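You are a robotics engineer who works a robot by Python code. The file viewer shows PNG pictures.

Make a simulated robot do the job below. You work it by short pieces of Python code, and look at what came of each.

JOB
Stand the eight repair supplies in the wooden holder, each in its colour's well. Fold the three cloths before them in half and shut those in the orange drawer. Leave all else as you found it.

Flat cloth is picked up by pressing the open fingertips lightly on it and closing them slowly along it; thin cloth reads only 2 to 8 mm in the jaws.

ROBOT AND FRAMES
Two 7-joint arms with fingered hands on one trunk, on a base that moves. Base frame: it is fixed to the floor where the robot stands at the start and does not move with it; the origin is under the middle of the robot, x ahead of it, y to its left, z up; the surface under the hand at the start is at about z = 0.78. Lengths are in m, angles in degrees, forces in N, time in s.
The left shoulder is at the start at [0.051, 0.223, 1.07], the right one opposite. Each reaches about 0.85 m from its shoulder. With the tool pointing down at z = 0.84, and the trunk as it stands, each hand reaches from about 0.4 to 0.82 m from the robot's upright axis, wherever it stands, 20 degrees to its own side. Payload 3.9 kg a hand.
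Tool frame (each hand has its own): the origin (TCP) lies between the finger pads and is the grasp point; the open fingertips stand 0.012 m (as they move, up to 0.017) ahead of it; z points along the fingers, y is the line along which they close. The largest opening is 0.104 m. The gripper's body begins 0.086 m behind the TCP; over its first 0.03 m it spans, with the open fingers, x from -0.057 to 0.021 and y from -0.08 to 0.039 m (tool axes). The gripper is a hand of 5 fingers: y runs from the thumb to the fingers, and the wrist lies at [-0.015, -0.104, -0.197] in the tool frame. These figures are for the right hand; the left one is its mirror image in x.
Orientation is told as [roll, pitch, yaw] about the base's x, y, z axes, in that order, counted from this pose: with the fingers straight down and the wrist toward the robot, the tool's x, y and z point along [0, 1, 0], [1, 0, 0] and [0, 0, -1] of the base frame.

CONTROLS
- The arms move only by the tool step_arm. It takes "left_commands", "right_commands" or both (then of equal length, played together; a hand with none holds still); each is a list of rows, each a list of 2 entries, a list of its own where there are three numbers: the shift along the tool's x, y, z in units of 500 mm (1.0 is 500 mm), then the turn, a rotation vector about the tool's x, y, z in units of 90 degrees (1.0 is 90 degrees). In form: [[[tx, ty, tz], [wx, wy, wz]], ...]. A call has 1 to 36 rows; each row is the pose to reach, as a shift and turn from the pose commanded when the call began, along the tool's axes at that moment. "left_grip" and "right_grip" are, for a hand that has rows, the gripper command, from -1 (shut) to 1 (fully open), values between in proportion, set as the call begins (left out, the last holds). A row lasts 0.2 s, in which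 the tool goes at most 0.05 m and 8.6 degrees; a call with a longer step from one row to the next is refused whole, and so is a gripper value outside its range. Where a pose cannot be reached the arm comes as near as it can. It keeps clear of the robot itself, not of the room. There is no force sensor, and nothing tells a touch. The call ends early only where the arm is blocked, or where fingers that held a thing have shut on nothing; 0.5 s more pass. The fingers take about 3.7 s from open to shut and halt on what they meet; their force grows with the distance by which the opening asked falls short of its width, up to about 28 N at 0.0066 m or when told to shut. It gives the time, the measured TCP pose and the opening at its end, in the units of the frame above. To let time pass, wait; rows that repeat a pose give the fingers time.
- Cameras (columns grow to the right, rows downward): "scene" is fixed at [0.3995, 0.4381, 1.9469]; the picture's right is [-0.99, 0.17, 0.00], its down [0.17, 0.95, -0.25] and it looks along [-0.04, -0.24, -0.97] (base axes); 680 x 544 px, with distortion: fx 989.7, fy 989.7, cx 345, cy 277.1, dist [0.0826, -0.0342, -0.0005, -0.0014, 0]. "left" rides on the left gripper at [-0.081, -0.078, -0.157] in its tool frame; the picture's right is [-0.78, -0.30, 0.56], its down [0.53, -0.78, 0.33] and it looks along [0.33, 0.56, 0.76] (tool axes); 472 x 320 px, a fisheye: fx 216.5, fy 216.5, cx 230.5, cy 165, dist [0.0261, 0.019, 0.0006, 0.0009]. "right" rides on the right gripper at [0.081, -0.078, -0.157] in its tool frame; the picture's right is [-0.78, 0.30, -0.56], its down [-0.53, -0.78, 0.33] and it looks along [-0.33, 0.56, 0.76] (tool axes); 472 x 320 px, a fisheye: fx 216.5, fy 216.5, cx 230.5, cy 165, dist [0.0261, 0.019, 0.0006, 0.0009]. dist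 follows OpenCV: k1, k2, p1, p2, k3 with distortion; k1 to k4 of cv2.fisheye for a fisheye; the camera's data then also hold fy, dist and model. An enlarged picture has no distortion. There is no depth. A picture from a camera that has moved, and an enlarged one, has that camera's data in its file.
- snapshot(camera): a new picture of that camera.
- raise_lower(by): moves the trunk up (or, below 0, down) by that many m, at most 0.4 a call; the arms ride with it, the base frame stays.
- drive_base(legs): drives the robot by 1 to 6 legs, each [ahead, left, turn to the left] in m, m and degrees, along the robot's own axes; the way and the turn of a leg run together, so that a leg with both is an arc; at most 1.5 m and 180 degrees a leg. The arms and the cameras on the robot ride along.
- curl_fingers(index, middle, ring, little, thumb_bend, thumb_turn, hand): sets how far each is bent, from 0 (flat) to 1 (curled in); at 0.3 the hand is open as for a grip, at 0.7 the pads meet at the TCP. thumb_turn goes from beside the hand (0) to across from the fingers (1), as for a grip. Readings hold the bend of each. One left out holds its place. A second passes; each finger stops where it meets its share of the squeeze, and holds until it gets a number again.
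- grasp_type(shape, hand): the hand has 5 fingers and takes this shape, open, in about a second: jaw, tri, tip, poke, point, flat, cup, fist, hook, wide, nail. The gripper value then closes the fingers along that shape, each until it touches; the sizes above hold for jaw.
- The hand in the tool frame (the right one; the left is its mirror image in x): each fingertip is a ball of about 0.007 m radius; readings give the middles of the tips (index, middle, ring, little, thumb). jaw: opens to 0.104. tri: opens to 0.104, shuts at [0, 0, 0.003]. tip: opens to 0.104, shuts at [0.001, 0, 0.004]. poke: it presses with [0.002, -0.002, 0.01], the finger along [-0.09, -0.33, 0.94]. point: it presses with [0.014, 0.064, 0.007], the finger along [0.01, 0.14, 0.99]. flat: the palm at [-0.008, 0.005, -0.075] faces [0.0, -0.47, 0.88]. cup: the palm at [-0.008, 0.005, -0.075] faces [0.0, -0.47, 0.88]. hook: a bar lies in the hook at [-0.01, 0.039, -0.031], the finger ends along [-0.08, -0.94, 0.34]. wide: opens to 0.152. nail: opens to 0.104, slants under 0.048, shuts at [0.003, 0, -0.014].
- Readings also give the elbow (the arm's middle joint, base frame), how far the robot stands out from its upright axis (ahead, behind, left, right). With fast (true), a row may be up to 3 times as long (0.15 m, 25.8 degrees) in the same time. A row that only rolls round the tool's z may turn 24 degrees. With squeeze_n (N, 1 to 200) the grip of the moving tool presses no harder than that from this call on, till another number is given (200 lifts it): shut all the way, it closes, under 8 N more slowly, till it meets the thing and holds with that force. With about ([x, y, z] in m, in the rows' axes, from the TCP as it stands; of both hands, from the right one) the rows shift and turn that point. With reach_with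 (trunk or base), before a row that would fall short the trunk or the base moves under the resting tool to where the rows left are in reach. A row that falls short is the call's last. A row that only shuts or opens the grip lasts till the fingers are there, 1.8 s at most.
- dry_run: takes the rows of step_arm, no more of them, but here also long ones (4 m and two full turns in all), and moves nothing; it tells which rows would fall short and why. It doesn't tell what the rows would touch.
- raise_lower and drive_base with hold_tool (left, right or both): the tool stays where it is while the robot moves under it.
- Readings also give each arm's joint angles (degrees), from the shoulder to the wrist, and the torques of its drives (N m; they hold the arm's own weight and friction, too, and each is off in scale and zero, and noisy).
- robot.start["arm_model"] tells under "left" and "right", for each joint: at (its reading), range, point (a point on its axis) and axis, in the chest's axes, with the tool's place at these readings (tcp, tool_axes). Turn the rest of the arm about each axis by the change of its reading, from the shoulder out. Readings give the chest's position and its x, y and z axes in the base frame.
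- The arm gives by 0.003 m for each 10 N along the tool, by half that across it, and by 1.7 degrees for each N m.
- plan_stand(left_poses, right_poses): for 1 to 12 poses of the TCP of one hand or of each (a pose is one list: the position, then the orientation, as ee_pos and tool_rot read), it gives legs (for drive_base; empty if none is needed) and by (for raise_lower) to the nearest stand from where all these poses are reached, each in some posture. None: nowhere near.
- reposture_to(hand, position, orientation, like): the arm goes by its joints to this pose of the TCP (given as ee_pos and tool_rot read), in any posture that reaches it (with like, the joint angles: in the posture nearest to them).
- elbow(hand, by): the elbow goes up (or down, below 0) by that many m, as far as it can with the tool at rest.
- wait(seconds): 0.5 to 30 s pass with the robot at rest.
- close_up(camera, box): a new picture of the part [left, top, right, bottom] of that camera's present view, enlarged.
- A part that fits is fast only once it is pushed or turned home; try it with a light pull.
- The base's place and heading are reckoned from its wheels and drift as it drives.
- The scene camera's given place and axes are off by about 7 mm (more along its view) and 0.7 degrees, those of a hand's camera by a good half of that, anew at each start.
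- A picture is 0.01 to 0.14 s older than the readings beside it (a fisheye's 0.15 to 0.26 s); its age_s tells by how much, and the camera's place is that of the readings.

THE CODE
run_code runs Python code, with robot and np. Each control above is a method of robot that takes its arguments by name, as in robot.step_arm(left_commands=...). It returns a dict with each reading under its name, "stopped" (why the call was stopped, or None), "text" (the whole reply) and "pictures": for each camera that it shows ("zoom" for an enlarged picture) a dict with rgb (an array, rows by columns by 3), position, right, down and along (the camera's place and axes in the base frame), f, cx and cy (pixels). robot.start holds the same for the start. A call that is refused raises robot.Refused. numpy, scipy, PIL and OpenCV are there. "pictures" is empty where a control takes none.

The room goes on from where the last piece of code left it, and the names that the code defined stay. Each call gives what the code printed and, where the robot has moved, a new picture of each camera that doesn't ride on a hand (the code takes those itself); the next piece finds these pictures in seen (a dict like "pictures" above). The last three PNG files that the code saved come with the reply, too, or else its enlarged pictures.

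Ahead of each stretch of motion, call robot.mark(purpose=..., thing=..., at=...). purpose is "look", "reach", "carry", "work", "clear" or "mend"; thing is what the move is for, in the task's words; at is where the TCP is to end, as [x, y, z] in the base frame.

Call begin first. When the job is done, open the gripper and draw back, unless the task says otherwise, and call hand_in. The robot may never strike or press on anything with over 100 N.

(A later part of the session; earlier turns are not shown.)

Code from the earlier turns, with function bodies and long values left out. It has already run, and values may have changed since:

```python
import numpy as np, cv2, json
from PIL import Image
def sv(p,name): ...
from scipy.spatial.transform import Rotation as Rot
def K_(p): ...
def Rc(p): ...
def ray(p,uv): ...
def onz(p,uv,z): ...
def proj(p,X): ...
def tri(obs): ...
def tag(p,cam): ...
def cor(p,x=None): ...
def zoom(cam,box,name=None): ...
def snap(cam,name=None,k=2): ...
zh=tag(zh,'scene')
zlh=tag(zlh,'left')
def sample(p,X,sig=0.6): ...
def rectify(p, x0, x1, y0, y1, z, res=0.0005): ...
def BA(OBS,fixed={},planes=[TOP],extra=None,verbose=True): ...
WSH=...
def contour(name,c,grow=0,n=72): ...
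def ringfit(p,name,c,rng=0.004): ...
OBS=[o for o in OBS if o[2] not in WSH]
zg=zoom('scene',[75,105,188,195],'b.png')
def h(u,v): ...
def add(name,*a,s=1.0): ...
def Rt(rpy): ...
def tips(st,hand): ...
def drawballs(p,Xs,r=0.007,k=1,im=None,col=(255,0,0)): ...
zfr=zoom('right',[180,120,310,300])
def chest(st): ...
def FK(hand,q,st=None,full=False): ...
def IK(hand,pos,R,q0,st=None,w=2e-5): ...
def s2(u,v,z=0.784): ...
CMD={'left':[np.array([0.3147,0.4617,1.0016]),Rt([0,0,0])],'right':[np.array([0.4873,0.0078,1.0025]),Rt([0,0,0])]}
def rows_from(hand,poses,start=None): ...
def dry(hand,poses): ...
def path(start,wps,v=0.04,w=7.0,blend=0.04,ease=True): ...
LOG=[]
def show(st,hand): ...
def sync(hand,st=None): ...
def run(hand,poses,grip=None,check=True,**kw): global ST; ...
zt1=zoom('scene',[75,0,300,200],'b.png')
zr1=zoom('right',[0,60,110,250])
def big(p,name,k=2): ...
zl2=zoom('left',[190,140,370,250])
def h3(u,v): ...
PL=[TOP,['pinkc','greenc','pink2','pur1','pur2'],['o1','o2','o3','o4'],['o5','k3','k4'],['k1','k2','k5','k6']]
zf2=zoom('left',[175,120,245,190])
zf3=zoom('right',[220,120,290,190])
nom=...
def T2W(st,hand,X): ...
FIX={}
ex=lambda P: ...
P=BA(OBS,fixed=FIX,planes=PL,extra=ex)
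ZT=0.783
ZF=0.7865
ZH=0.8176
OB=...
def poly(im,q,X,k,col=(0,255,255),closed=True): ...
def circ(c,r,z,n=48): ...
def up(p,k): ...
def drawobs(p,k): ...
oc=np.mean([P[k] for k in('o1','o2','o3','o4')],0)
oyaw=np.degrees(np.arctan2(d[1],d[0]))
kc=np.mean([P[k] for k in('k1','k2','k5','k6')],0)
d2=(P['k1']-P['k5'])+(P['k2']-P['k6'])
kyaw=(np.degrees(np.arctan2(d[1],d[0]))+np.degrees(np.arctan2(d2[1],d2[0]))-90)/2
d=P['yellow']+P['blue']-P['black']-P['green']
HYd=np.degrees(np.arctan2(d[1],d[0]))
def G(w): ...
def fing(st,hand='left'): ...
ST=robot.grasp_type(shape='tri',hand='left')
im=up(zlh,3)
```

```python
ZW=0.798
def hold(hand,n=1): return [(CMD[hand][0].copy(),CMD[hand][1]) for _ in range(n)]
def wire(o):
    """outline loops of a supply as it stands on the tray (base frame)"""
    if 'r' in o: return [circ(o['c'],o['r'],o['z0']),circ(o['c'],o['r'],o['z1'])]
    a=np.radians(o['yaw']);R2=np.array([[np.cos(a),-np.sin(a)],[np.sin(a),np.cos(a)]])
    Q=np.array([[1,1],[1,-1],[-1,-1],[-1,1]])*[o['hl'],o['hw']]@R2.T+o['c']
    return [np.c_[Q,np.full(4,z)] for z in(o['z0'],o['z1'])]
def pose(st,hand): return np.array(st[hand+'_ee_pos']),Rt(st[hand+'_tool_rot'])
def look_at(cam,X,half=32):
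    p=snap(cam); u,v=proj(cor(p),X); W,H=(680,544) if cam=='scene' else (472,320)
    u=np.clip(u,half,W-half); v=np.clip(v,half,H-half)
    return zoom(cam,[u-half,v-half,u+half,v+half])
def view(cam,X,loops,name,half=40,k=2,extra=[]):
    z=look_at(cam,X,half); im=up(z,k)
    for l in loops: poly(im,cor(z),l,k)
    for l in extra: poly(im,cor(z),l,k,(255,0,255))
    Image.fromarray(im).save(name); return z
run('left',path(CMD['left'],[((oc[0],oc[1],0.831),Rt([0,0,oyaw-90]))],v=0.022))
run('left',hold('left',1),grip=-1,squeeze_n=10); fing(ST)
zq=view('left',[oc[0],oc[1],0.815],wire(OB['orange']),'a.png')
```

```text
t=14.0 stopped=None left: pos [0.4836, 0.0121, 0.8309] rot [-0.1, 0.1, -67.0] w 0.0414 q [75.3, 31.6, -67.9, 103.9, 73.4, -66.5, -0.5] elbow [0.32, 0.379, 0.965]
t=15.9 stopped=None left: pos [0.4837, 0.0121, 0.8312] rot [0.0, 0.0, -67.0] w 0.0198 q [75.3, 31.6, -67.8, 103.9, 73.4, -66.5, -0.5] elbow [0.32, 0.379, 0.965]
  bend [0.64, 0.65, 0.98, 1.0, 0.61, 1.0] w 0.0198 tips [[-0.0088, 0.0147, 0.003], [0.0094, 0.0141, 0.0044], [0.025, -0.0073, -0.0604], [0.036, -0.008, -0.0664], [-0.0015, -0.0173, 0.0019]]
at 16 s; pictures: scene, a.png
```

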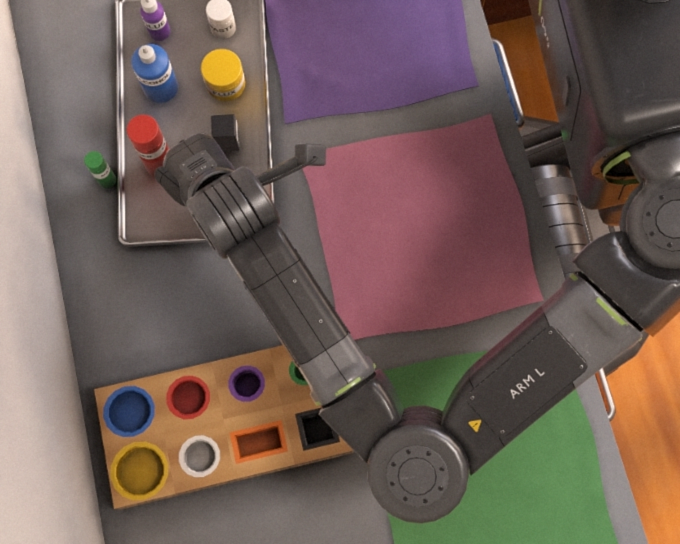

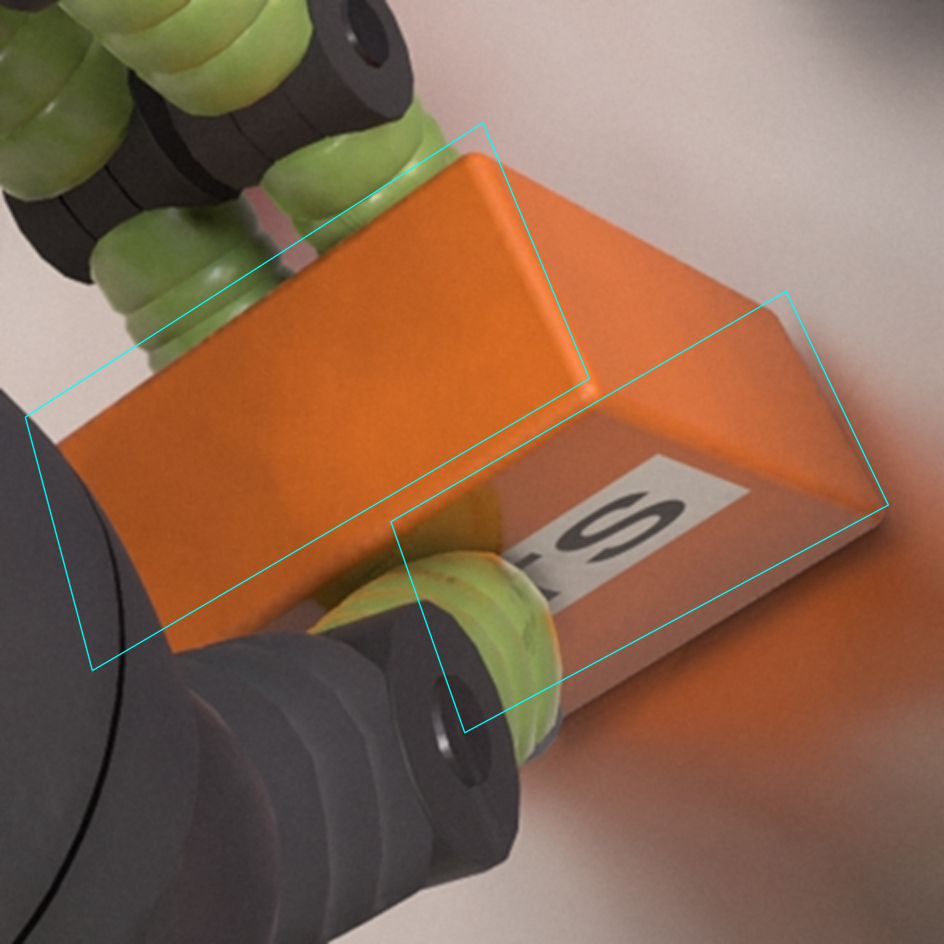

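```python
HELD={}
def set_held(name,off=(0,0,0),st=None):
    p,R=pose(st or ST,'left'); o=OB[name]
    HELD.clear(); HELD.update(name=name,loops=[(l-p)@R+off for l in wire(o)],base=(np.r_[o['c'],o['z0']]-p)@R+off,mid=(np.r_[o['c'],(o['z0']+o['z1'])/2]-p)@R+off,up=R.T@[0,0,1.])
def held_loops(st=None):
    p,R=pose(st or ST,'left'); return [l@R.T+p for l in HELD['loops']]
def tcp_for(name,R,zb): return np.r_[P[name][:2],zb]-R@HELD['base']
def well_loop(name,z=ZH,grow=0): return np.c_[contour(name,P[name],grow)[0],np.full(72,z)] if WSH[name][0]=='c' else wire(dict(c=P[name][:2],yaw=HYd,hl=WSH[name][1]+grow,hw=WSH[name][2]+grow,z0=z,z1=z))[0]
set_held('orange',(0,-0.0019,0))
Rw=Rt([0,0,HYd-90]); th=tcp_for('orange',Rw,ZH+0.007); print(th)
robot.mark(purpose='carry',thing='orange repair supply (bits box)',at=tcp_for('orange',Rw,ZW).tolist())
p0,R0_=CMD['left']
run('left',path(CMD['left'],[(p0+[0,0.003,0.065],R0_,0.025),(th+[0,0,0.028],Rw,0.042),(th,Rw,0.012)])); fing(ST)
zq=view('left',P['orange']+[0,0,0.02],held_loops(),'a.png',half=48,extra=[well_loop('orange')])
snap('left','b.png')
```

```text
[0.482  0.3129 0.8693]
t=19.7 stopped=None left: pos [0.4814, 0.3132, 0.8692] rot [-0.1, 0.1, -86.9] w 0.0182 q [70.3, 61.6, -50.8, 88.3, 109.7, -87.3, -63.0] elbow [0.207, 0.504, 1.002]
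  bend [0.65, 0.65, 1.0, 1.0, 0.62, 1.0] w 0.0182 tips [[-0.0083, 0.0154, 0.0029], [0.0094, 0.0141, 0.0044], [0.0248, -0.0043, -0.0655], [0.0381, -0.0045, -0.0699], [-0.0003, -0.0182, 0.0031]]
at 20 s; pictures: scene, a.png, b.png
```

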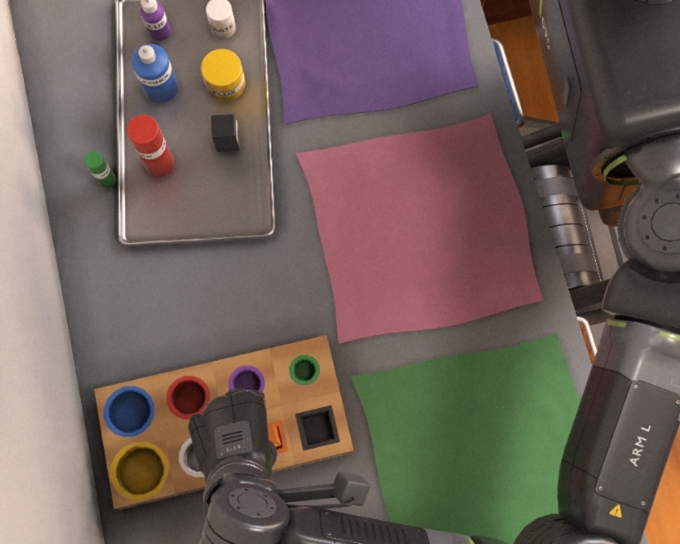

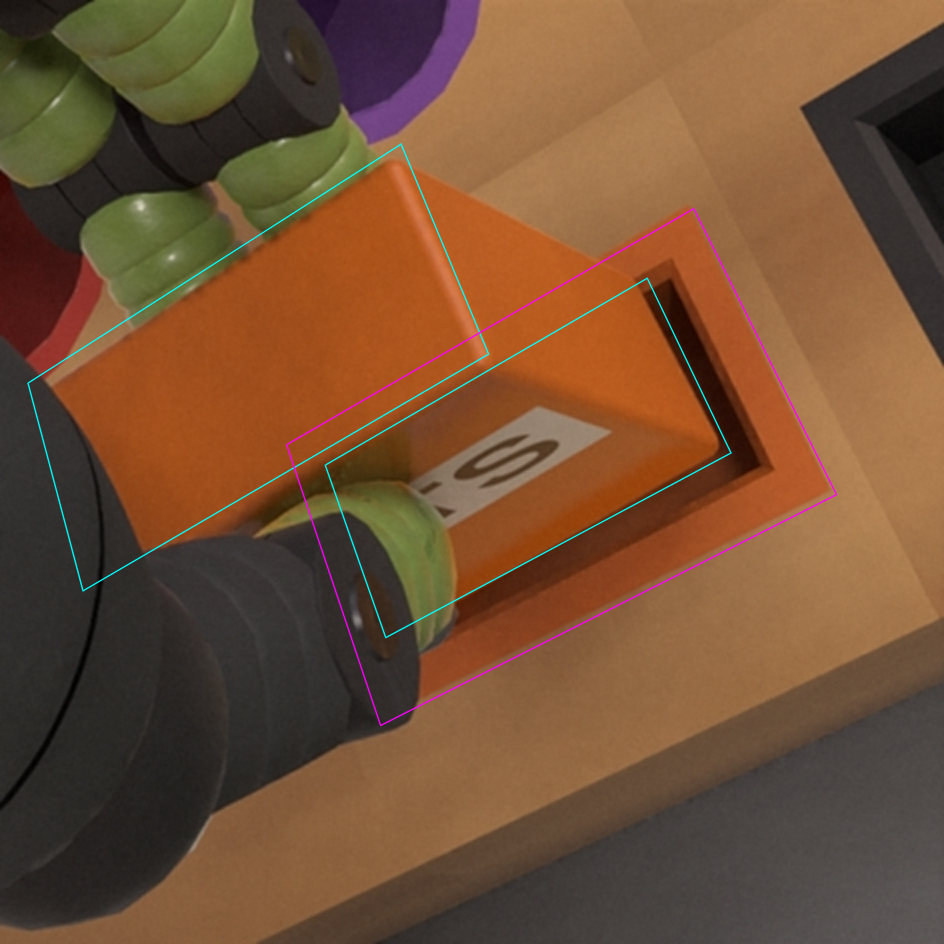

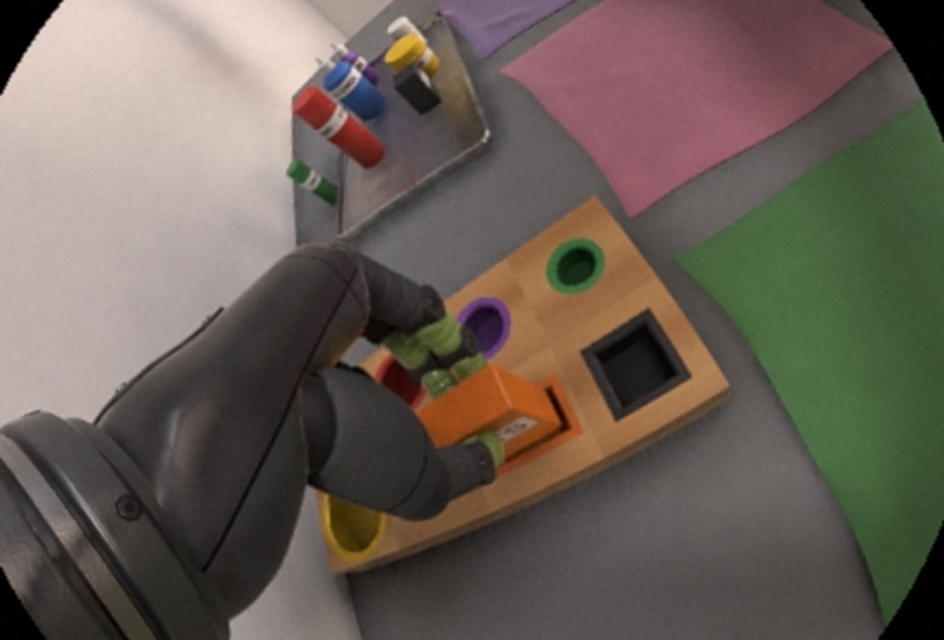

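```python
td=tcp_for('orange',Rw,ZW)
run('left',path(CMD['left'],[(td,Rw)],v=0.007)); fing(ST); print(ST['left_joint torques'],LOG[-2]['left_joint torques'])
zq=view('left',P['orange']+[0,0,0.01],held_loops(),'a.png',half=48,extra=[well_loop('orange')])
```

```text
t=21.3 stopped=None left: pos [0.4819, 0.3124, 0.843] rot [-0.1, 0.1, -86.9] w 0.0182 q [68.5, 61.9, -53.0, 88.0, 109.6, -84.0, -65.3] elbow [0.203, 0.504, 0.996]
  bend [0.65, 0.65, 1.0, 1.0, 0.62, 1.0] w 0.0182 tips [[-0.0084, 0.0148, 0.0026], [0.0094, 0.0141, 0.0044], [0.0248, -0.0043, -0.0655], [0.0381, -0.0045, -0.0699], [-0.0003, -0.0182, 0.0031]]
[11.3, 5.27, 7.52, 1.85, 0.55, 0.25, -0.02] [11.93, 4.65, 7.7, 1.86, 0.61, 0.37, 0.04]
at 21 s; pictures: scene, a.png
```

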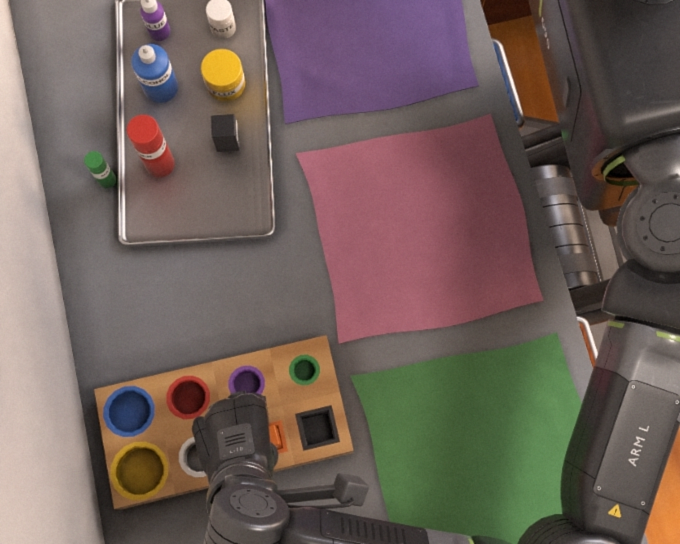

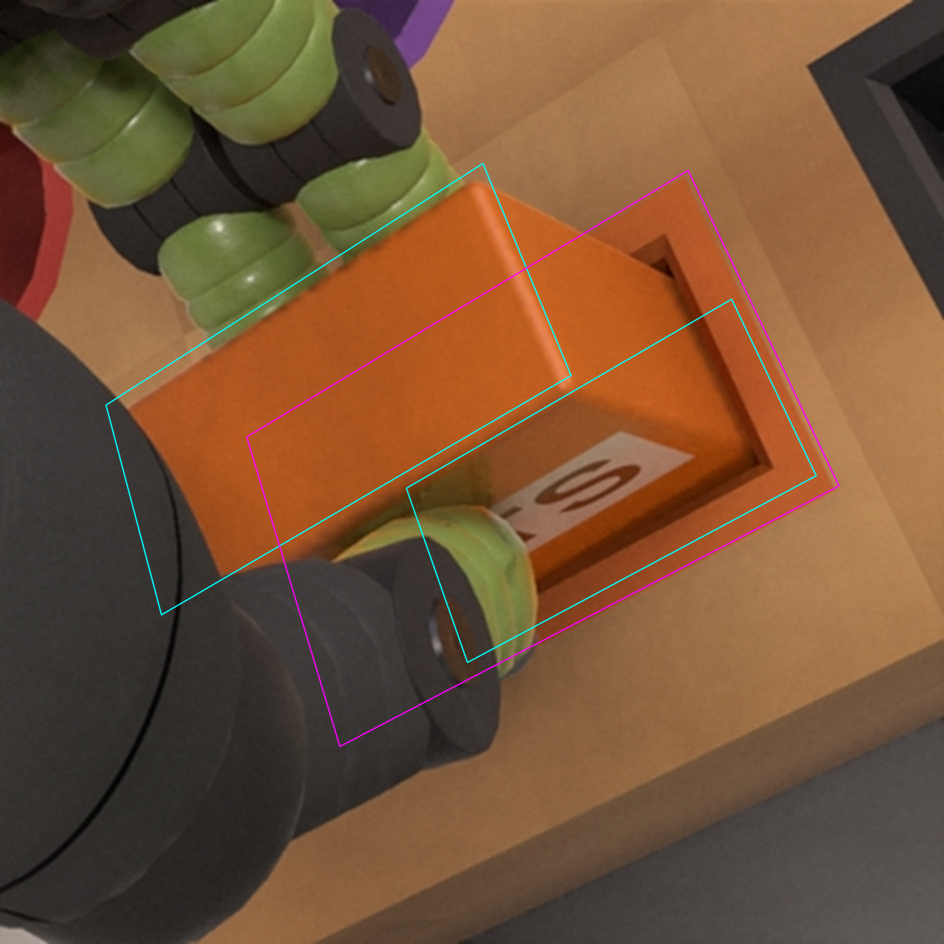

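```python
def handballs(w):
    t=w/0.104; y=w/2+0.007
    ch=[[(-0.009,y,0.004,.0075),(-0.009,0.018+0.040*t,-0.012,.008),(-0.010,0.035+0.022*t,-0.033,.009),(-0.012,0.028,-0.07,.012)],
        [(0.009,y,0.004,.0075),(0.009,0.022+0.044*t,-0.012,.008),(0.009,0.04+0.025*t,-0.033,.009),(0.009,0.029,-0.07,.012)],
        [(0.025,-0.007,-0.054,.0075),(0.027,-0.006,-0.035,.008),(0.029,0.02,-0.024,.009),(0.03,0.028,-0.068,.012)],
        [(0.037,-0.008,-0.06,.0075),(0.04,-0.004,-0.042,.008),(0.044,0.018,-0.035,.009),(0.047,0.026,-0.072,.011),(0.04,-0.02,-0.11,.018)],
        [(0,-y,0.003,.009),(0,-y-0.008,-0.016,.010),(0,-0.036-0.014*t,-0.05,.014),(0,-0.035,-0.1,.024)],
        [(0.017,-0.03,-0.11,.035),(0.015,-0.104,-0.197,.05)],[(-0.081,-0.078,-0.157,.025),(-0.03,-0.09,-0.18,.015)]]
    B=[]
    for c in ch:
        c=np.array(c)
        for a,b in zip(c[:-1],c[1:]): B+=list(np.linspace(a,b,5))
    return np.array(B)
WALL_P=np.array([0.6915,0.03]); WALL_N=np.array([np.cos(np.radians(3.06)),np.sin(np.radians(3.06))])
print('wall chk',[round(float((X[:2]-WALL_P)@WALL_N),4) for X in (s2(20,0,ZT),s2(110,500,ZT),s2(208,1080,ZT),onz(cor(zh),(45,535),ZT),onz(cor(zfr),h(300,152),ZT),onz(cor(zl2),h3(68,150),ZT))])
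def placed(n):
    o=dict(OB[n]); dz=ZW-o['z0']; o.update(c=P[n][:2],z0=ZW,z1=o['z1']+dz,top=o['top']+dz)
    if 'yaw' in o: o['yaw']=HYd
    return o
def sdist(X,o):
    d=X[:,:2]-o['c']
    if 'r' in o:
        a=np.linalg.norm(d,axis=1)-o['r']; b=X[:,2]-o['z1']; s=np.hypot(np.maximum(a,0),np.maximum(b,0))+np.minimum(np.maximum(a,b),0)
        if o['top']>o['z1']:
            a=np.linalg.norm(d,axis=1)-0.010; b=X[:,2]-o['top']; s=np.minimum(s,np.hypot(np.maximum(a,0),np.maximum(b,0))+np.minimum(np.maximum(a,b),0))
        return s
    a=np.radians(o['yaw']); l=np.abs(d@np.array([[np.cos(a),-np.sin(a)],[np.sin(a),np.cos(a)]]))-[o['hl'],o['hw']]; q=np.c_[l,X[:,2]-o['z1']]
    return np.linalg.norm(np.maximum(q,0),axis=1)+np.minimum(q.max(1),0)
def clear(p,R,w,obst,extra=None):
    B=handballs(w)
    if extra is not None: B=np.vstack([B,extra])
    X=B[:,:3]@R.T+p; out={'wall':(-(X[:,:2]-WALL_P)@WALL_N-B[:,3]).min()}
    for n,o in obst.items(): out[n]=(sdist(X,o)-B[:,3]).min()
    n=min(out,key=out.get); return round(out[n]*1000),n
def world(done,skip=None): return {n:(placed(n) if n in done else OB[n]) for n in OB if n!=skip}
GZ={'black':0.8265,'yellow':0.8225,'white':0.826,'green':0.840,'purple':0.833,'blue':0.849,'red':0.880}
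def wid(n): return 2*OB[n].get('r',OB[n].get('hw',0))
order=['orange','black','yellow','white','green','purple','blue','red']
for i,n in enumerate(order[1:],1):
    ob=world(order[:i],n); print(n)
    print('  pick ',[(y,)+clear(np.r_[OB[n]['c'],GZ[n]],Rt([0,0,y]),wid(n)+0.018,ob) for y in(-96,-75,-60,-45,-30,-15,0,15)])
    print('  place',[(y,)+clear(np.r_[P[n][:2],GZ[n]-OB[n]['z0']+ZW],Rt([0,0,y]),wid(n)+0.012,ob) for y in(-87,-75,-60,-45,-30,-15,3,15,30,45,55)])
```

```text
wall chk [0.0012, 0.0005, -0.0006, -0.0007, -0.0006, 0.004]
black
  pick  [(-96, 7, 'yellow'), (-75, 10, 'yellow'), (-60, 9, 'red'), (-45, 7, 'red'), (-30, 14, 'red'), (-15, 15, 'red'), (0, 10, 'red'), (15, 14, 'red')]
  place [(-87, 12, 'orange'), (-75, 7, 'orange'), (-60, 5, 'orange'), (-45, 5, 'orange'), (-30, -1, 'orange'), (-15, -5, 'orange'), (3, -4, 'orange'), (15, 0, 'orange'), (30, 1, 'orange'), (45, 6, 'orange'), (55, 12, 'orange')]
yellow
  pick  [(-96, 5, 'white'), (-75, 4, 'blue'), (-60, 6, 'blue'), (-45, 12, 'blue'), (-30, 0, 'blue'), (-15, -6, 'blue'), (0, 1, 'blue'), (15, 3, 'blue')]
  place [(-87, -7, 'wall'), (-75, -4, 'wall'), (-60, -6, 'wall'), (-45, -5, 'wall'), (-30, -1, 'wall'), (-15, -6, 'wall'), (3, -5, 'wall'), (15, -2, 'wall'), (30, 2, 'wall'), (45, 7, 'wall'), (55, 12, 'wall')]
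white
  pick  [(-96, 22, 'purple'), (-75, 13, 'purple'), (-60, 15, 'purple'), (-45, 24, 'purple'), (-30, 14, 'purple'), (-15, 10, 'purple'), (0, 16, 'purple'), (15, 18, 'purple')]
  place [(-87, 18, 'yellow'), (-75, 14, 'yellow'), (-60, 12, 'yellow'), (-45, 10, 'yellow'), (-30, 2, 'yellow'), (-15, -2, 'yellow'), (3, -2, 'orange'), (15, -1, 'orange'), (30, 2, 'yellow'), (45, 8, 'yellow'), (55, 13, 'yellow')]
green
  pick  [(-96, -5, 'wall'), (-75, 14, 'wall'), (-60, 12, 'wall'), (-45, 13, 'wall'), (-30, 10, 'red'), (-15, 1, 'red'), (0, -5, 'red'), (15, -4, 'red')]
  place [(-87, 20, 'black'), (-75, 21, 'black'), (-60, 23, 'black'), (-45, 27, 'black'), (-30, 32, 'black'), (-15, 36, 'orange'), (3, 33, 'black'), (15, 31, 'black'), (30, 27, 'black'), (45, 22, 'black'), (55, 20, 'black')]
purple
  pick  [(-96, 6, 'blue'), (-75, 11, 'blue'), (-60, 19, 'blue'), (-45, 23, 'blue'), (-30, 17, 'blue'), (-15, 13, 'blue'), (0, 6, 'blue'), (15, 3, 'blue')]
  place [(-87, 14, 'orange'), (-75, 15, 'orange'), (-60, 17, 'orange'), (-45, 22, 'orange'), (-30, 20, 'green'), (-15, 13, 'green'), (3, 9, 'green'), (15, 11, 'green'), (30, 17, 'green'), (45, 16, 'orange'), (55, 13, 'orange')]
blue
  pick  [(-96, 28, 'red'), (-75, 34, 'red'), (-60, 43, 'red'), (-45, 47, 'red'), (-30, 41, 'red'), (-15, 38, 'red'), (0, 31, 'red'), (15, 26, 'red')]
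  place [(-87, -7, 'wall'), (-75, -4, 'wall'), (-60, -6, 'wall'), (-45, -5, 'wall'), (-30, 0, 'wall'), (-15, -4, 'wall'), (3, -4, 'wall'), (15, -1, 'wall'), (30, 3, 'wall'), (45, 8, 'wall'), (55, 12, 'yellow')]
red
  pick  [(-96, 63, 'wall'), (-75, 82, 'wall'), (-60, 79, 'wall'), (-45, 81, 'wall'), (-30, 86, 'wall'), (-15, 82, 'wall'), (0, 82, 'wall'), (15, 85, 'wall')]
  place [(-87, 22, 'blue'), (-75, 17, 'blue'), (-60, 17, 'blue'), (-45, 17, 'blue'), (-30, 13, 'blue'), (-15, 6, 'blue'), (3, 8, 'blue'), (15, 11, 'blue'), (30, 13, 'blue'), (45, 18, 'blue'), (55, 21, 'blue')]
at 21 s; pictures: none, as the robot has not moved
```

```python
DONE=[]
def pathclear(poses,w,ob,start=None,extra=None):
    prev=start or CMD['left']; best=(999,'')
    for p,R in poses:
        for t in(0.5,1):
            best=min(best,clear(prev[0]+(p-prev[0])*t,R,w,ob,extra))
        prev=(p,R)
    return best
def release(name,w):
    robot.mark(purpose='clear',thing=name+' repair supply',at=(CMD['left'][0]+[0,0,0.05]).tolist())
    run('left',hold('left',1),grip=G(w)); DONE.append(name)
def reach_plan(n,yaw,zup,zover,off=(0,0.0012,0),via=[]):
    R=Rt([0,0,yaw]); g=np.r_[OB[n]['c'],GZ[n]]-R@np.array(off)*-1*-1
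    p0,R0_=CMD['left']
    return path(CMD['left'],[(np.r_[p0[:2],zup],R0_,0.028)]+via+[(np.r_[g[:2],zover],R,0.045),(g+[0,0,0.02],R,0.025),(g,R,0.014)]),g,R
def grip_obj(n,sq=10):
    run('left',hold('left',1),grip=-1,squeeze_n=sq); fing(ST)
    o=OB[n]; return view('left',np.r_[o['c'],(o['z0']+o['z1'])/2],wire(o),'a.png',half=44)
release('orange',0.036)
# the grip centres about 1.5 mm toward the thumb, so the TCP goes that much past the thing's middle
pl,g,R=reach_plan('black',kyaw-90,0.895,0.905,off=(0,-0.0015,0)); print(len(pl),g,pathclear(pl,0.045,world(DONE,'black')))
assert pathclear(pl,0.045,world(DONE,'black'))[0]>=3
robot.mark(purpose='reach',thing='black repair supply (magnet)',at=g.tolist())
run('left',pl,grip=G(0.045))
zq=grip_obj('black')
```

```text
t=22.7 stopped=None left: pos [0.4817, 0.3125, 0.843] rot [-0.1, 0.1, -86.9] w 0.0369 q [68.5, 61.9, -53.0, 88.0, 109.6, -84.0, -65.3] elbow [0.203, 0.504, 0.996]
16 [ 0.4638 -0.0669  0.8265] (6, 'yellow')
t=26.7 stopped=None left: pos [0.4637, -0.0675, 0.8267] rot [-0.1, -0.2, -96.2] w 0.0445 q [76.9, 16.7, -68.7, 89.0, 87.6, -71.3, -31.2] elbow [0.351, 0.3, 0.961]
t=28.6 stopped=None left: pos [0.4639, -0.0668, 0.8266] rot [-0.1, -0.1, -96.2] w 0.0247 q [76.9, 16.8, -68.7, 89.1, 87.6, -71.3, -31.2] elbow [0.351, 0.3, 0.961]
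  bend [0.61, 0.61, 0.98, 0.99, 0.6, 1.0] w 0.0247 tips [[-0.0089, 0.0194, 0.0022], [0.0092, 0.0178, 0.0037], [0.0247, -0.0078, -0.0596], [0.0359, -0.008, -0.0657], [0.0003, -0.0195, 0.0025]]
at 29 s; pictures: scene, a.png
```

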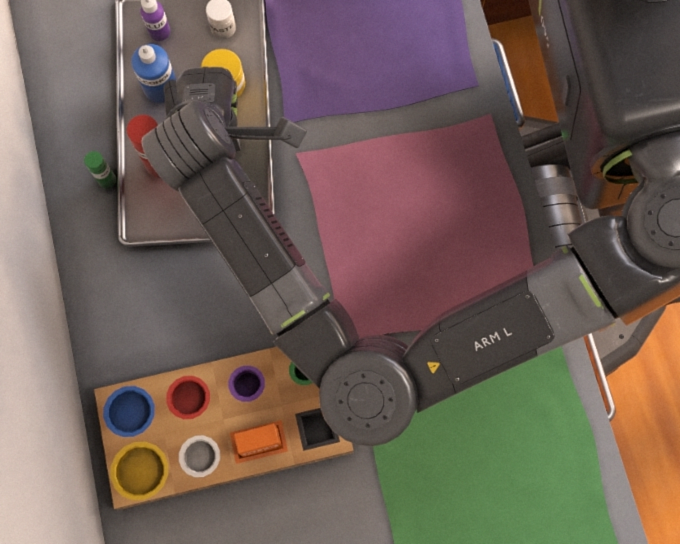

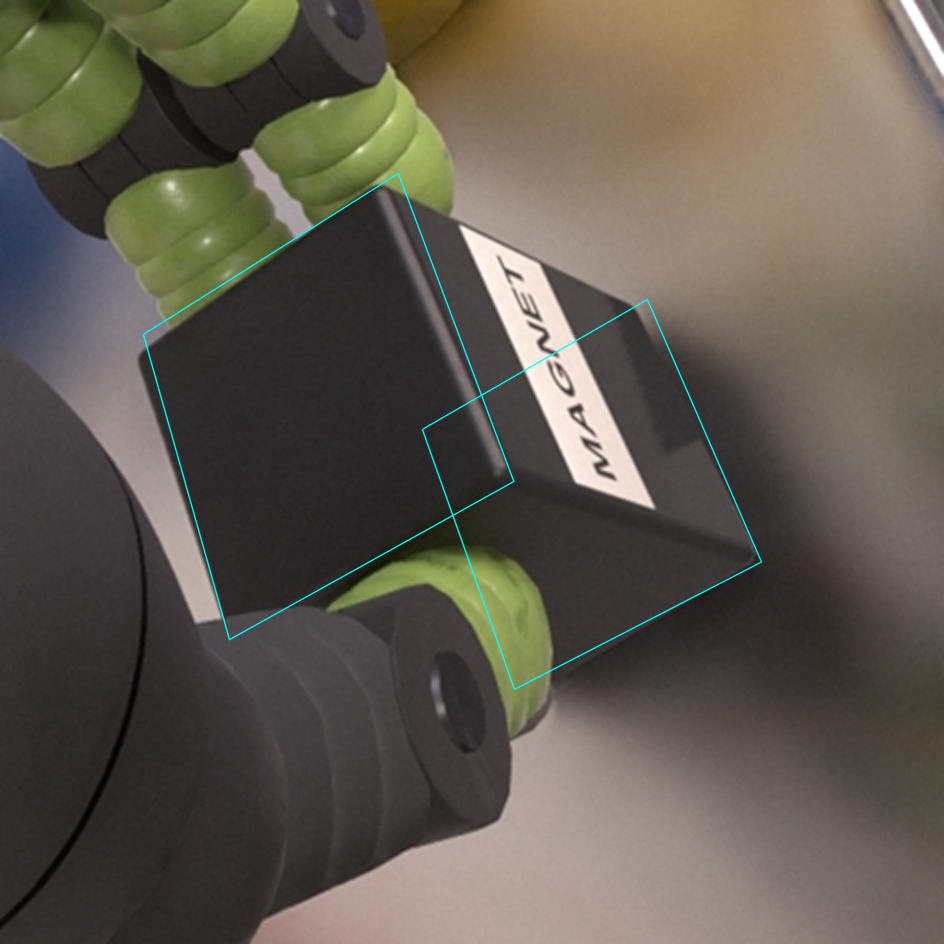

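```python
def heldballs():
    o=OB[HELD['name']]; r=o.get('r',np.hypot(o.get('hl',0),o.get('hw',0)))
    return np.array([np.r_[l,0.0005] for L in HELD['loops'] for l in L[::max(1,len(L)//12)]])
def carry(n,Rw,zup,zover,via=[],hov=0.007):
    th=tcp_for(n,Rw,ZH+hov); p0,R0_=CMD['left']
    pl=path(CMD['left'],[(np.r_[p0[:2],zup],R0_,0.025)]+via+[(np.r_[th[:2],zover],Rw,0.042),(th,Rw,0.013)])
    c=pathclear(pl,wid(n),world(DONE,n),extra=heldballs()); print(len(pl),th,c); assert c[0]>=3,c
    robot.mark(purpose='carry',thing=n+' repair supply',at=tcp_for(n,Rw,ZW).tolist())
    run('left',pl); fing(ST)
    return view('left',P[n]+[0,0,0.022],held_loops(),'a.png',half=48,extra=[well_loop(n)])
set_held('black',(0.0007,-0.0004,0)); Rw=Rt([0,0,HYd-90])
zq=carry('black',Rw,0.895,0.895)
```

```text
16 [0.4139 0.3089 0.8647] (14, 'yellow')
t=33.1 stopped=None left: pos [0.4136, 0.3087, 0.8649] rot [0.1, 0.1, -87.2] w 0.0232 q [64.0, 73.6, -50.2, 104.6, 114.6, -79.8, -60.4] elbow [0.147, 0.533, 1.02]
  bend [0.61, 0.61, 1.0, 1.0, 0.61, 1.0] w 0.0232 tips [[-0.0092, 0.0191, 0.0043], [0.0092, 0.0178, 0.0037], [0.0242, -0.0037, -0.0663], [0.0369, -0.0064, -0.0721], [0.0017, -0.0206, 0.0035]]
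at 33 s; pictures: scene, a.png
```

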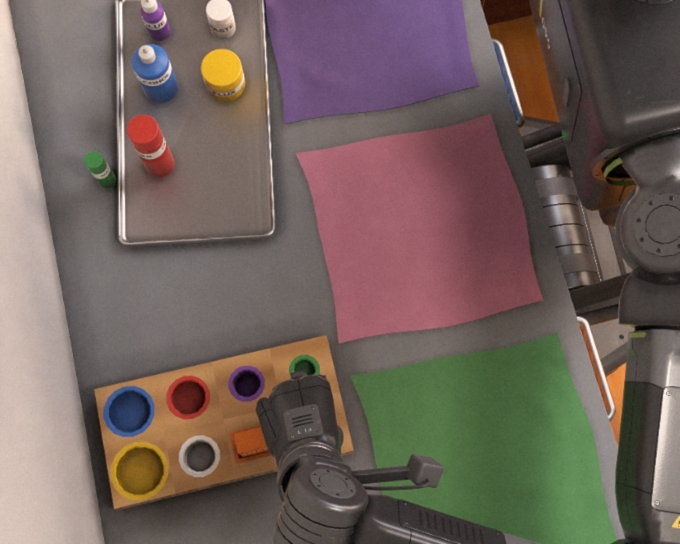

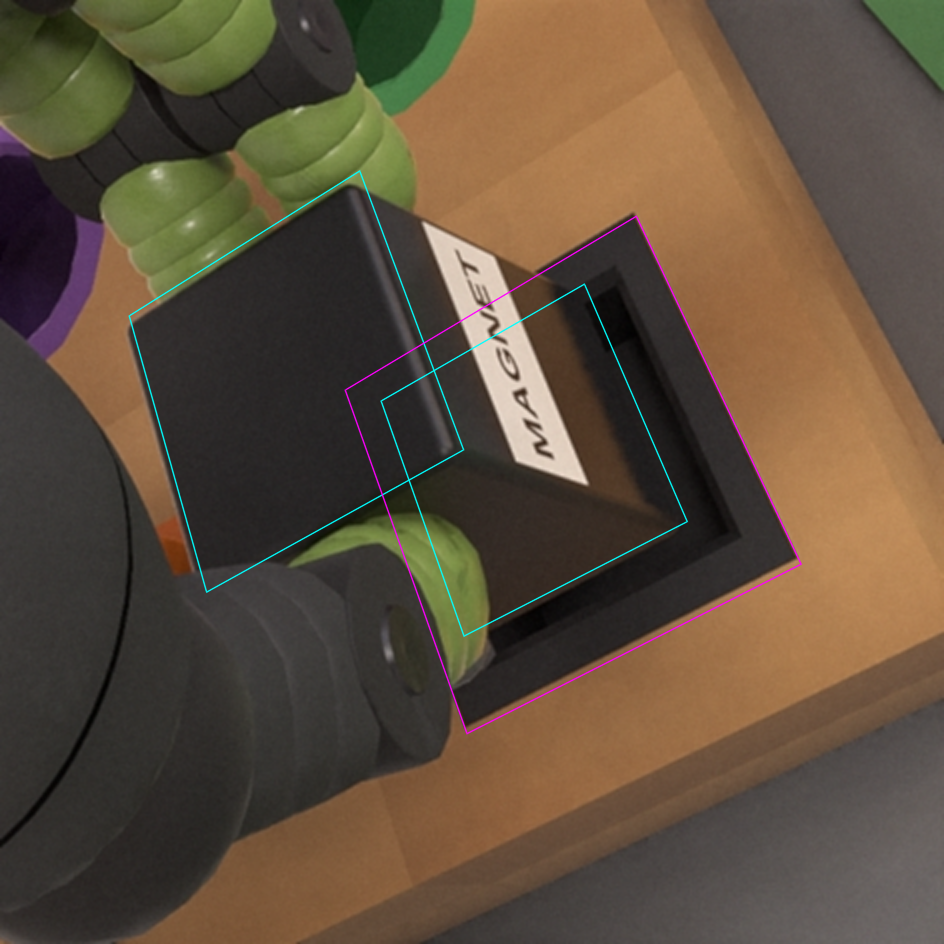

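```python
def lower(n,Rw,d=(0,0),dz=0.0):
    td=tcp_for(n,Rw,ZW+dz)+np.r_[d,0]; t0=LOG[-1]['left_joint torques']
    p0=CMD['left'][0]
    run('left',path(CMD['left'],[(np.r_[td[:2],p0[2]-0.003],Rw,0.005),(td,Rw)],v=0.007)); fing(ST); print(np.array(ST['left_joint torques'])-t0)
    return view('left',P[n]+[0,0,0.012],held_loops(),'a.png',half=48,extra=[well_loop(n)])
zq=lower('black',Rw,(-0.0004,-0.0007))
```

```text
t=34.7 stopped=None left: pos [0.4136, 0.3082, 0.8385] rot [0.1, 0.0, -87.2] w 0.0239 q [60.8, 73.5, -51.2, 104.3, 113.4, -76.7, -62.7] elbow [0.145, 0.533, 1.014]
  bend [0.61, 0.61, 1.0, 1.0, 0.6, 1.0] w 0.0239 tips [[-0.0092, 0.0191, 0.0043], [0.0092, 0.0178, 0.0037], [0.0242, -0.0037, -0.0663], [0.0369, -0.0064, -0.0721], [0.0003, -0.021, 0.0029]]
[-0.81  1.49 -0.11  0.49 -0.01 -0.08 -0.03]
at 35 s; pictures: scene, a.png
```

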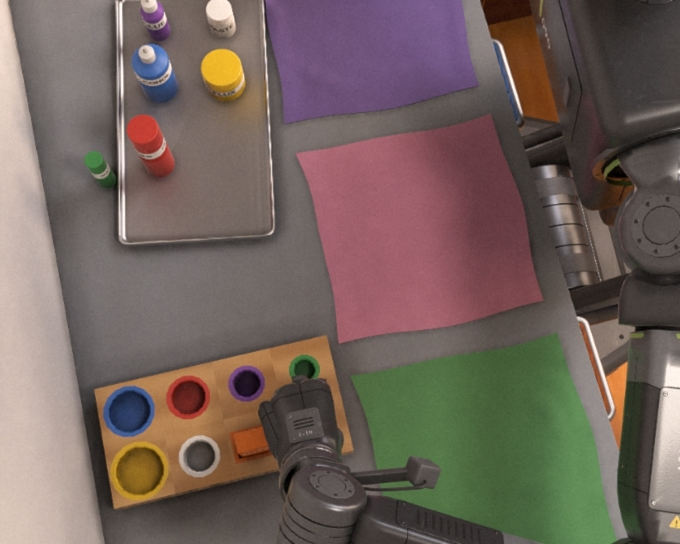

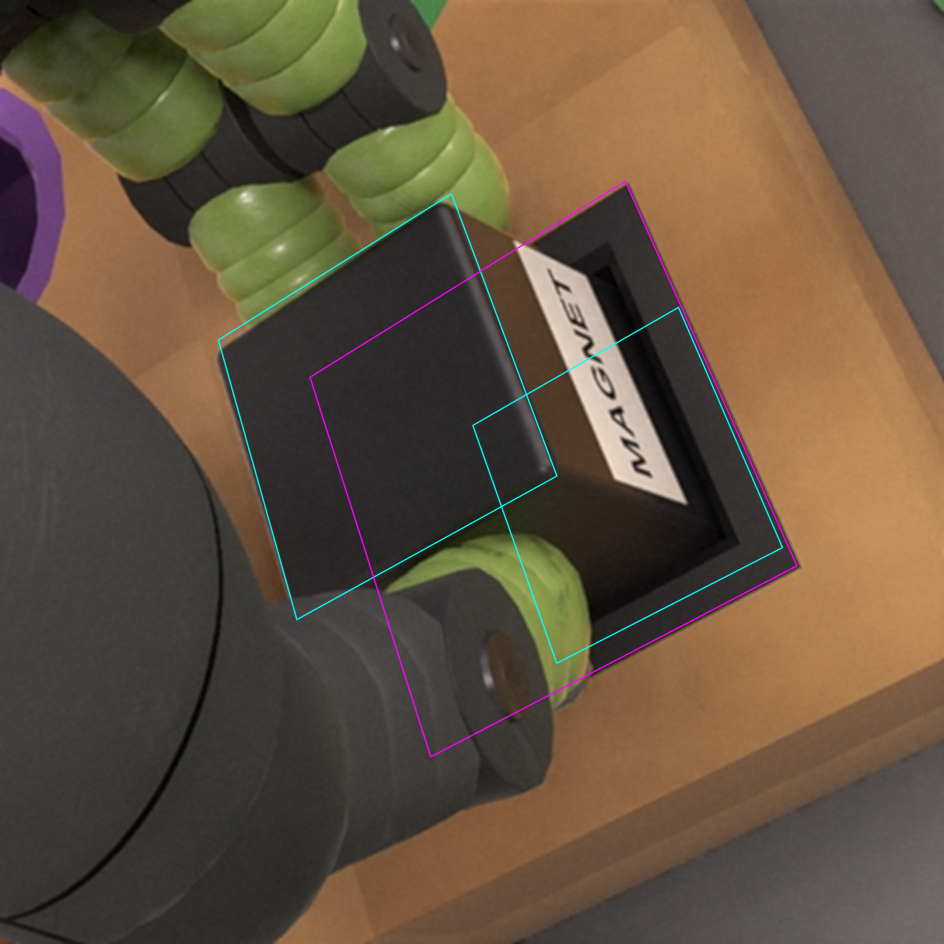

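```python
def Rty(yaw,tilt): return Rt([0,0,yaw])@Rot.from_euler('y',tilt,degrees=True).as_matrix()
def simq(poses,q=None,hand='left'):
    q=np.array(ST[hand+'_joint angles']) if q is None else q; out=[]
    for p,R in poses:
        q,e=IK(hand,p,R,q); out.append((q,e,FK(hand,q,full=True)[2][3]))
    return out
ob=world(['orange','black'],'yellow')
for yaw in(30,40,48,55):
    for tilt in(0,):
        gp=np.r_[P['yellow'][:2],0.834]
        chain=[(CMD['left'][0]+[0,0,.06],CMD['left'][1]),(np.r_[OB['yellow']['c'],0.9],Rt([0,0,-45])),(np.r_[OB['yellow']['c'],0.8225],Rt([0,0,-45])),(np.r_[OB['yellow']['c'],0.9],Rt([0,0,-45])),(np.array([0.48,0.1,0.92]),Rt([0,0,-10])),(gp+[0,0,.06],Rty(yaw,tilt)),(gp,Rty(yaw,tilt))]
        print(yaw,tilt,clear(gp,Rty(yaw,tilt),0.062,ob),dry('left',chain).split('\n')[0])
        s=simq(path(CMD['left'],chain)); print('   ',s[-1][0].round(),round(s[-1][1],4),s[-1][2],min(a[2][2] for a in s))
for yaw in(-90,-80,-70):
    for tilt in(-25,-15,15,25):
        print(yaw,tilt,Rty(yaw,tilt)[:,2],clear(gp,Rty(yaw,tilt),0.062,ob))
```

```text
30 0 (2, 'wall') every row is in reach
    [ 75.  47. -63.  90.  40. -85.  66.] 0.0 [0.2708 0.4498 0.9865] 0.9674482734459833
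40 0 (5, 'wall') every row is in reach
    [ 76.  45. -63.  88.  38. -91.  75.] 0.0 [0.2824 0.438  0.9859] 0.9697289866003804
48 0 (8, 'wall') every row is in reach
    [ 77.  42. -64.  86.  36. -96.  82.] 0.0 [0.2919 0.4274 0.986 ] 0.9670910737476242
55 0 (12, 'wall') every row is in reach
    [  78.   40.  -64.   84.   35. -100.   87.] 0.0 [0.3002 0.4173 0.986 ] 0.9671057942225821
-90 -25 [-0.4226 -0.     -0.9063] (-94, 'wall')
-90 -15 [-0.2588 -0.     -0.9659] (-63, 'wall')
-90 15 [ 0.2588  0.     -0.9659] (17, 'wall')
-90 25 [ 0.4226  0.     -0.9063] (25, 'wall')
-80 -25 [-0.4162 -0.0734 -0.9063] (-75, 'wall')
-80 -15 [-0.2549 -0.0449 -0.9659] (-44, 'wall')
-80 15 [ 0.2549  0.0449 -0.9659] (14, 'wall')
-80 25 [ 0.4162  0.0734 -0.9063] (22, 'wall')
-70 -25 [-0.3971 -0.1445 -0.9063] (-54, 'wall')
-70 -15 [-0.2432 -0.0885 -0.9659] (-24, 'wall')
-70 15 [ 0.2432  0.0885 -0.9659] (12, 'wall')
-70 25 [ 0.3971  0.1445 -0.9063] (20, 'wall')
at 35 s; pictures: scene
```

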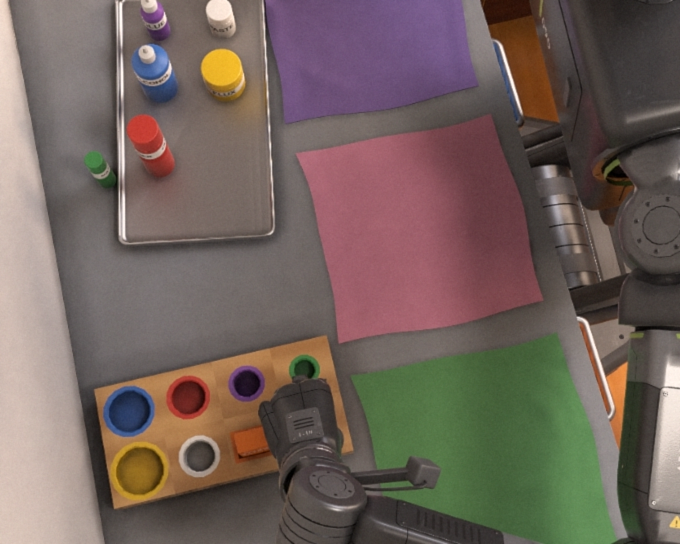

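```python
def reach(n,yaw,zup,zover,w,via=[],off=(0,-0.0012,0),minc=3):
    pl,g,R=reach_plan(n,yaw,zup,zover,off=off,via=via); c=pathclear(pl,w,world(DONE,n)); print(len(pl),g,c); assert c[0]>=minc,c
    s=simq(pl); print('elbow min z',min(a[2][2] for a in s),s[-1][2])
    robot.mark(purpose='reach',thing=n+' repair supply',at=g.tolist())
    run('left',pl,grip=G(w))
release('black',0.042)
reach('yellow',-45,0.89,0.905,0.068)
zq=grip_obj('yellow',12)
```

```text
t=36.4 stopped=None left: pos [0.4134, 0.3083, 0.8384] rot [0.0, 0.1, -87.2] w 0.042 q [60.8, 73.5, -51.2, 104.3, 113.3, -76.7, -62.7] elbow [0.145, 0.533, 1.014]
18 [ 0.4558 -0.1432  0.8225] (12, 'blue')
elbow min z 0.9590065471012126 [0.3598 0.2363 0.959 ]
t=41.2 stopped=None left: pos [0.4557, -0.1437, 0.823] rot [-0.1, 0.1, -45.0] w 0.0671 q [78.6, 6.3, -77.7, 98.2, 46.7, -74.6, 43.6] elbow [0.361, 0.239, 0.964]
t=43.1 stopped=None left: pos [0.4558, -0.1434, 0.8226] rot [-0.1, 0.1, -45.0] w 0.0426 q [78.6, 6.3, -77.7, 98.2, 46.7, -74.6, 43.6] elbow [0.361, 0.24, 0.964]
  bend [0.55, 0.55, 0.99, 1.0, 0.54, 1.0] w 0.0426 tips [[-0.0088, 0.0272, 0.0043], [0.0096, 0.0267, 0.0037], [0.0253, -0.0067, -0.0613], [0.0361, -0.0071, -0.0677], [0.0015, -0.0309, 0.0026]]
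at 43 s; pictures: scene, a.png
```

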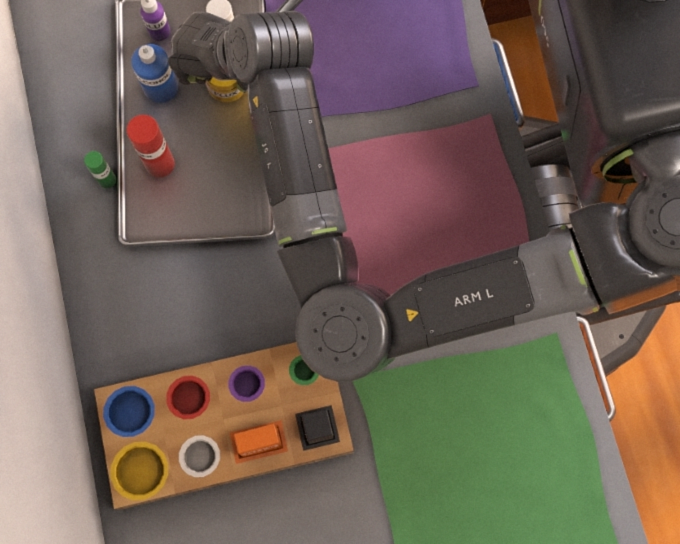

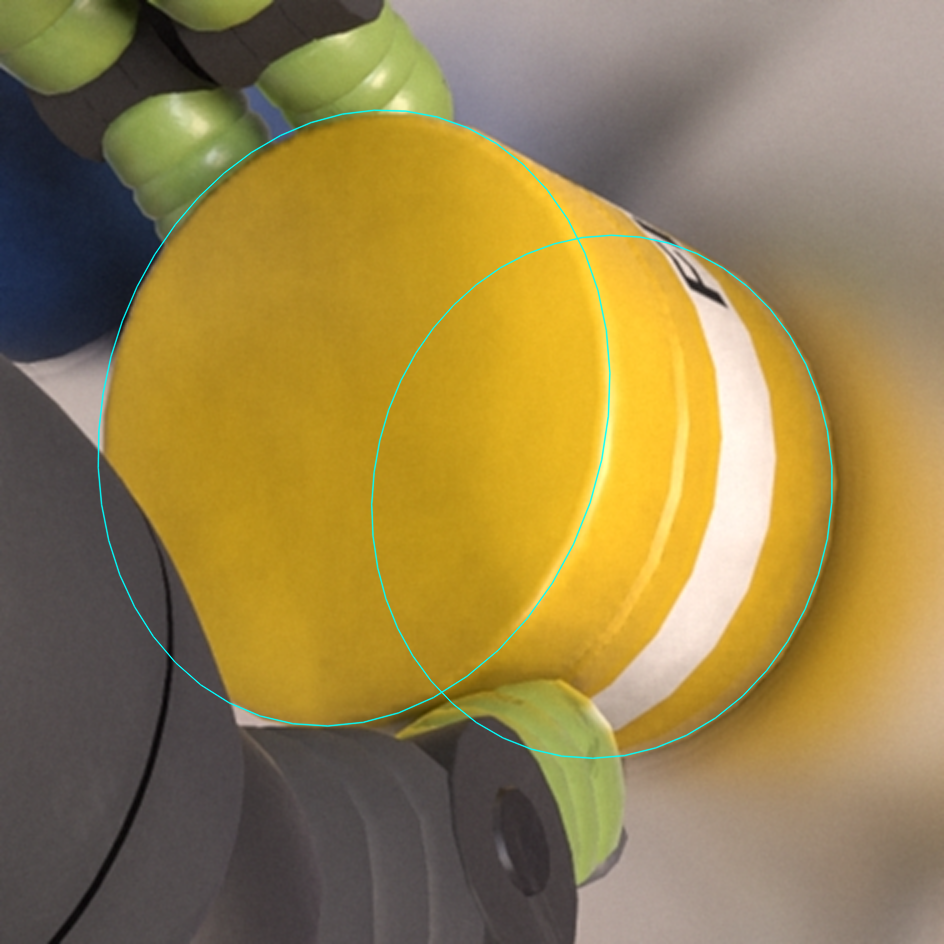

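```python
set_held('yellow',(0,-0.0002,0)); Rw=Rt([0,0,55])
zq=carry('yellow',Rw,0.885,0.89,via=[((0.46,0.02,0.905),Rt([0,0,-10]),0.042),((0.56,0.25,0.905),Rt([0,0,48]),0.042)])
```

```text
22 [0.6184 0.3228 0.8607] (12, 'wall')
t=48.0 stopped=None left: pos [0.6185, 0.3236, 0.8609] rot [0.1, 0.0, 54.9] w 0.042 q [89.4, 42.4, -78.4, 84.2, 45.8, -97.5, 91.6] elbow [0.303, 0.43, 1.035]
  bend [0.55, 0.55, 1.0, 1.0, 0.54, 1.0] w 0.042 tips [[-0.0088, 0.0272, 0.0043], [0.0096, 0.0267, 0.0037], [0.0254, -0.0051, -0.0655], [0.0367, -0.0049, -0.07], [0.0015, -0.0309, 0.0026]]
at 48 s; pictures: scene, a.png
```

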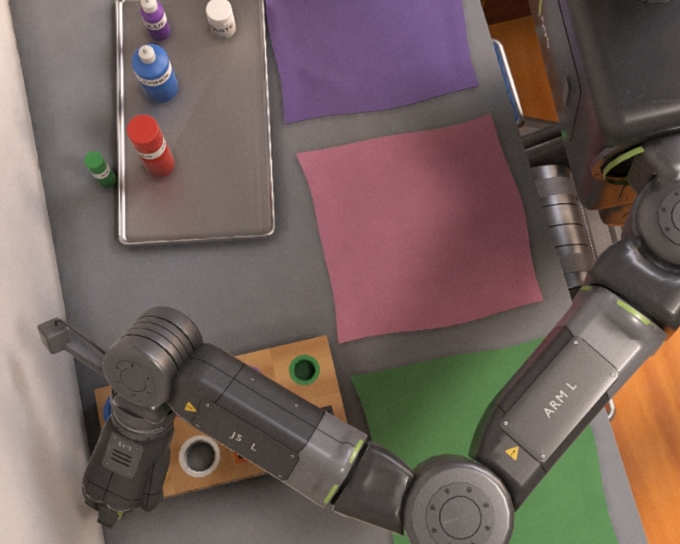

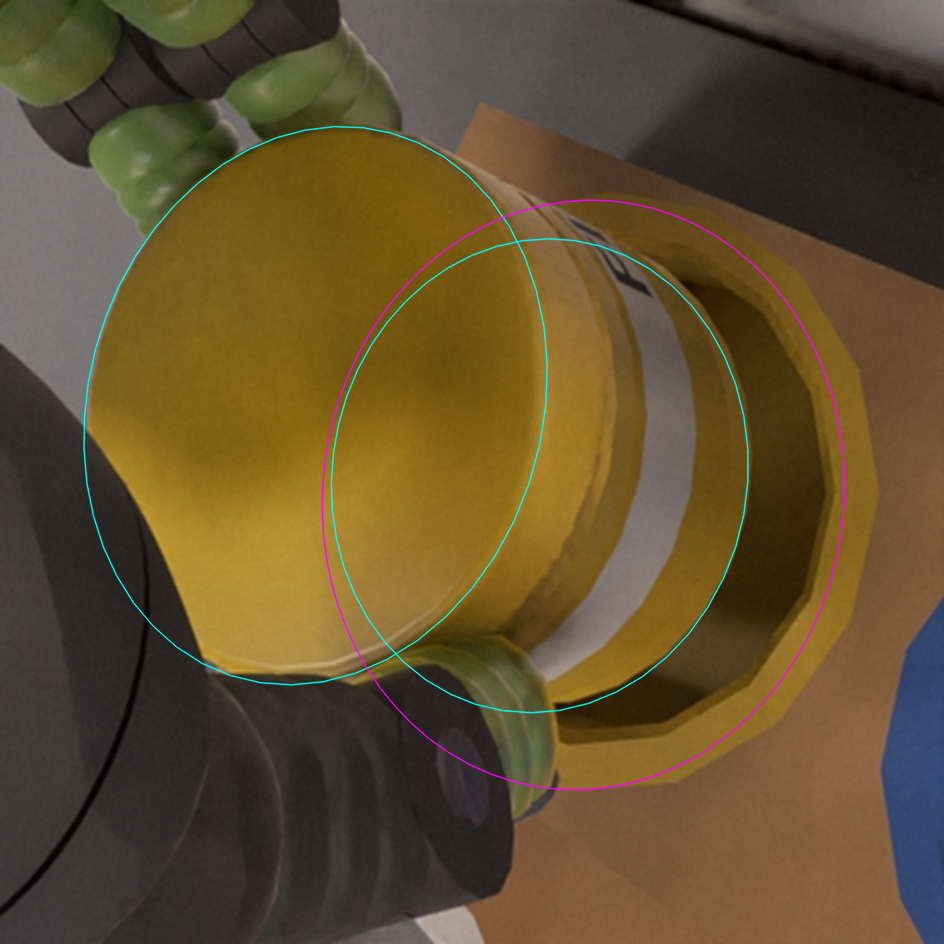

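```python
Lh=snap('left','b.png')
zy=zoom('left',[200,140,380,320]); im=up(zy,2)
for n in WSH: poly(im,cor(zy),well_loop(n),2,(255,0,255))
poly(im,cor(zy),np.array([P[k] for k in 'ABCD']),2)
Image.fromarray(im).save('a.png')
for n in('yellow','blue','red'):
    r=ringfit(zy,n,P[n],rng=0.005); print(n,None if r is None else (r[1]-P[n],r[2:]))
```

```text
yellow (array([-0.0004,  0.0001,  0.    ]), (np.float64(-0.0024925507359357946), np.float64(0.45795859067080974), np.int64(35)))
blue (array([ 0.0019, -0.0019,  0.    ]), (np.float64(-5.584140687673284e-05), np.float64(0.10741774546621004), np.int64(72)))
red (array([ 0.0025, -0.0019,  0.    ]), (np.float64(-0.00013134952280404797), np.float64(0.10859918782862228), np.int64(72)))
at 48 s; pictures: b.png, a.png
```

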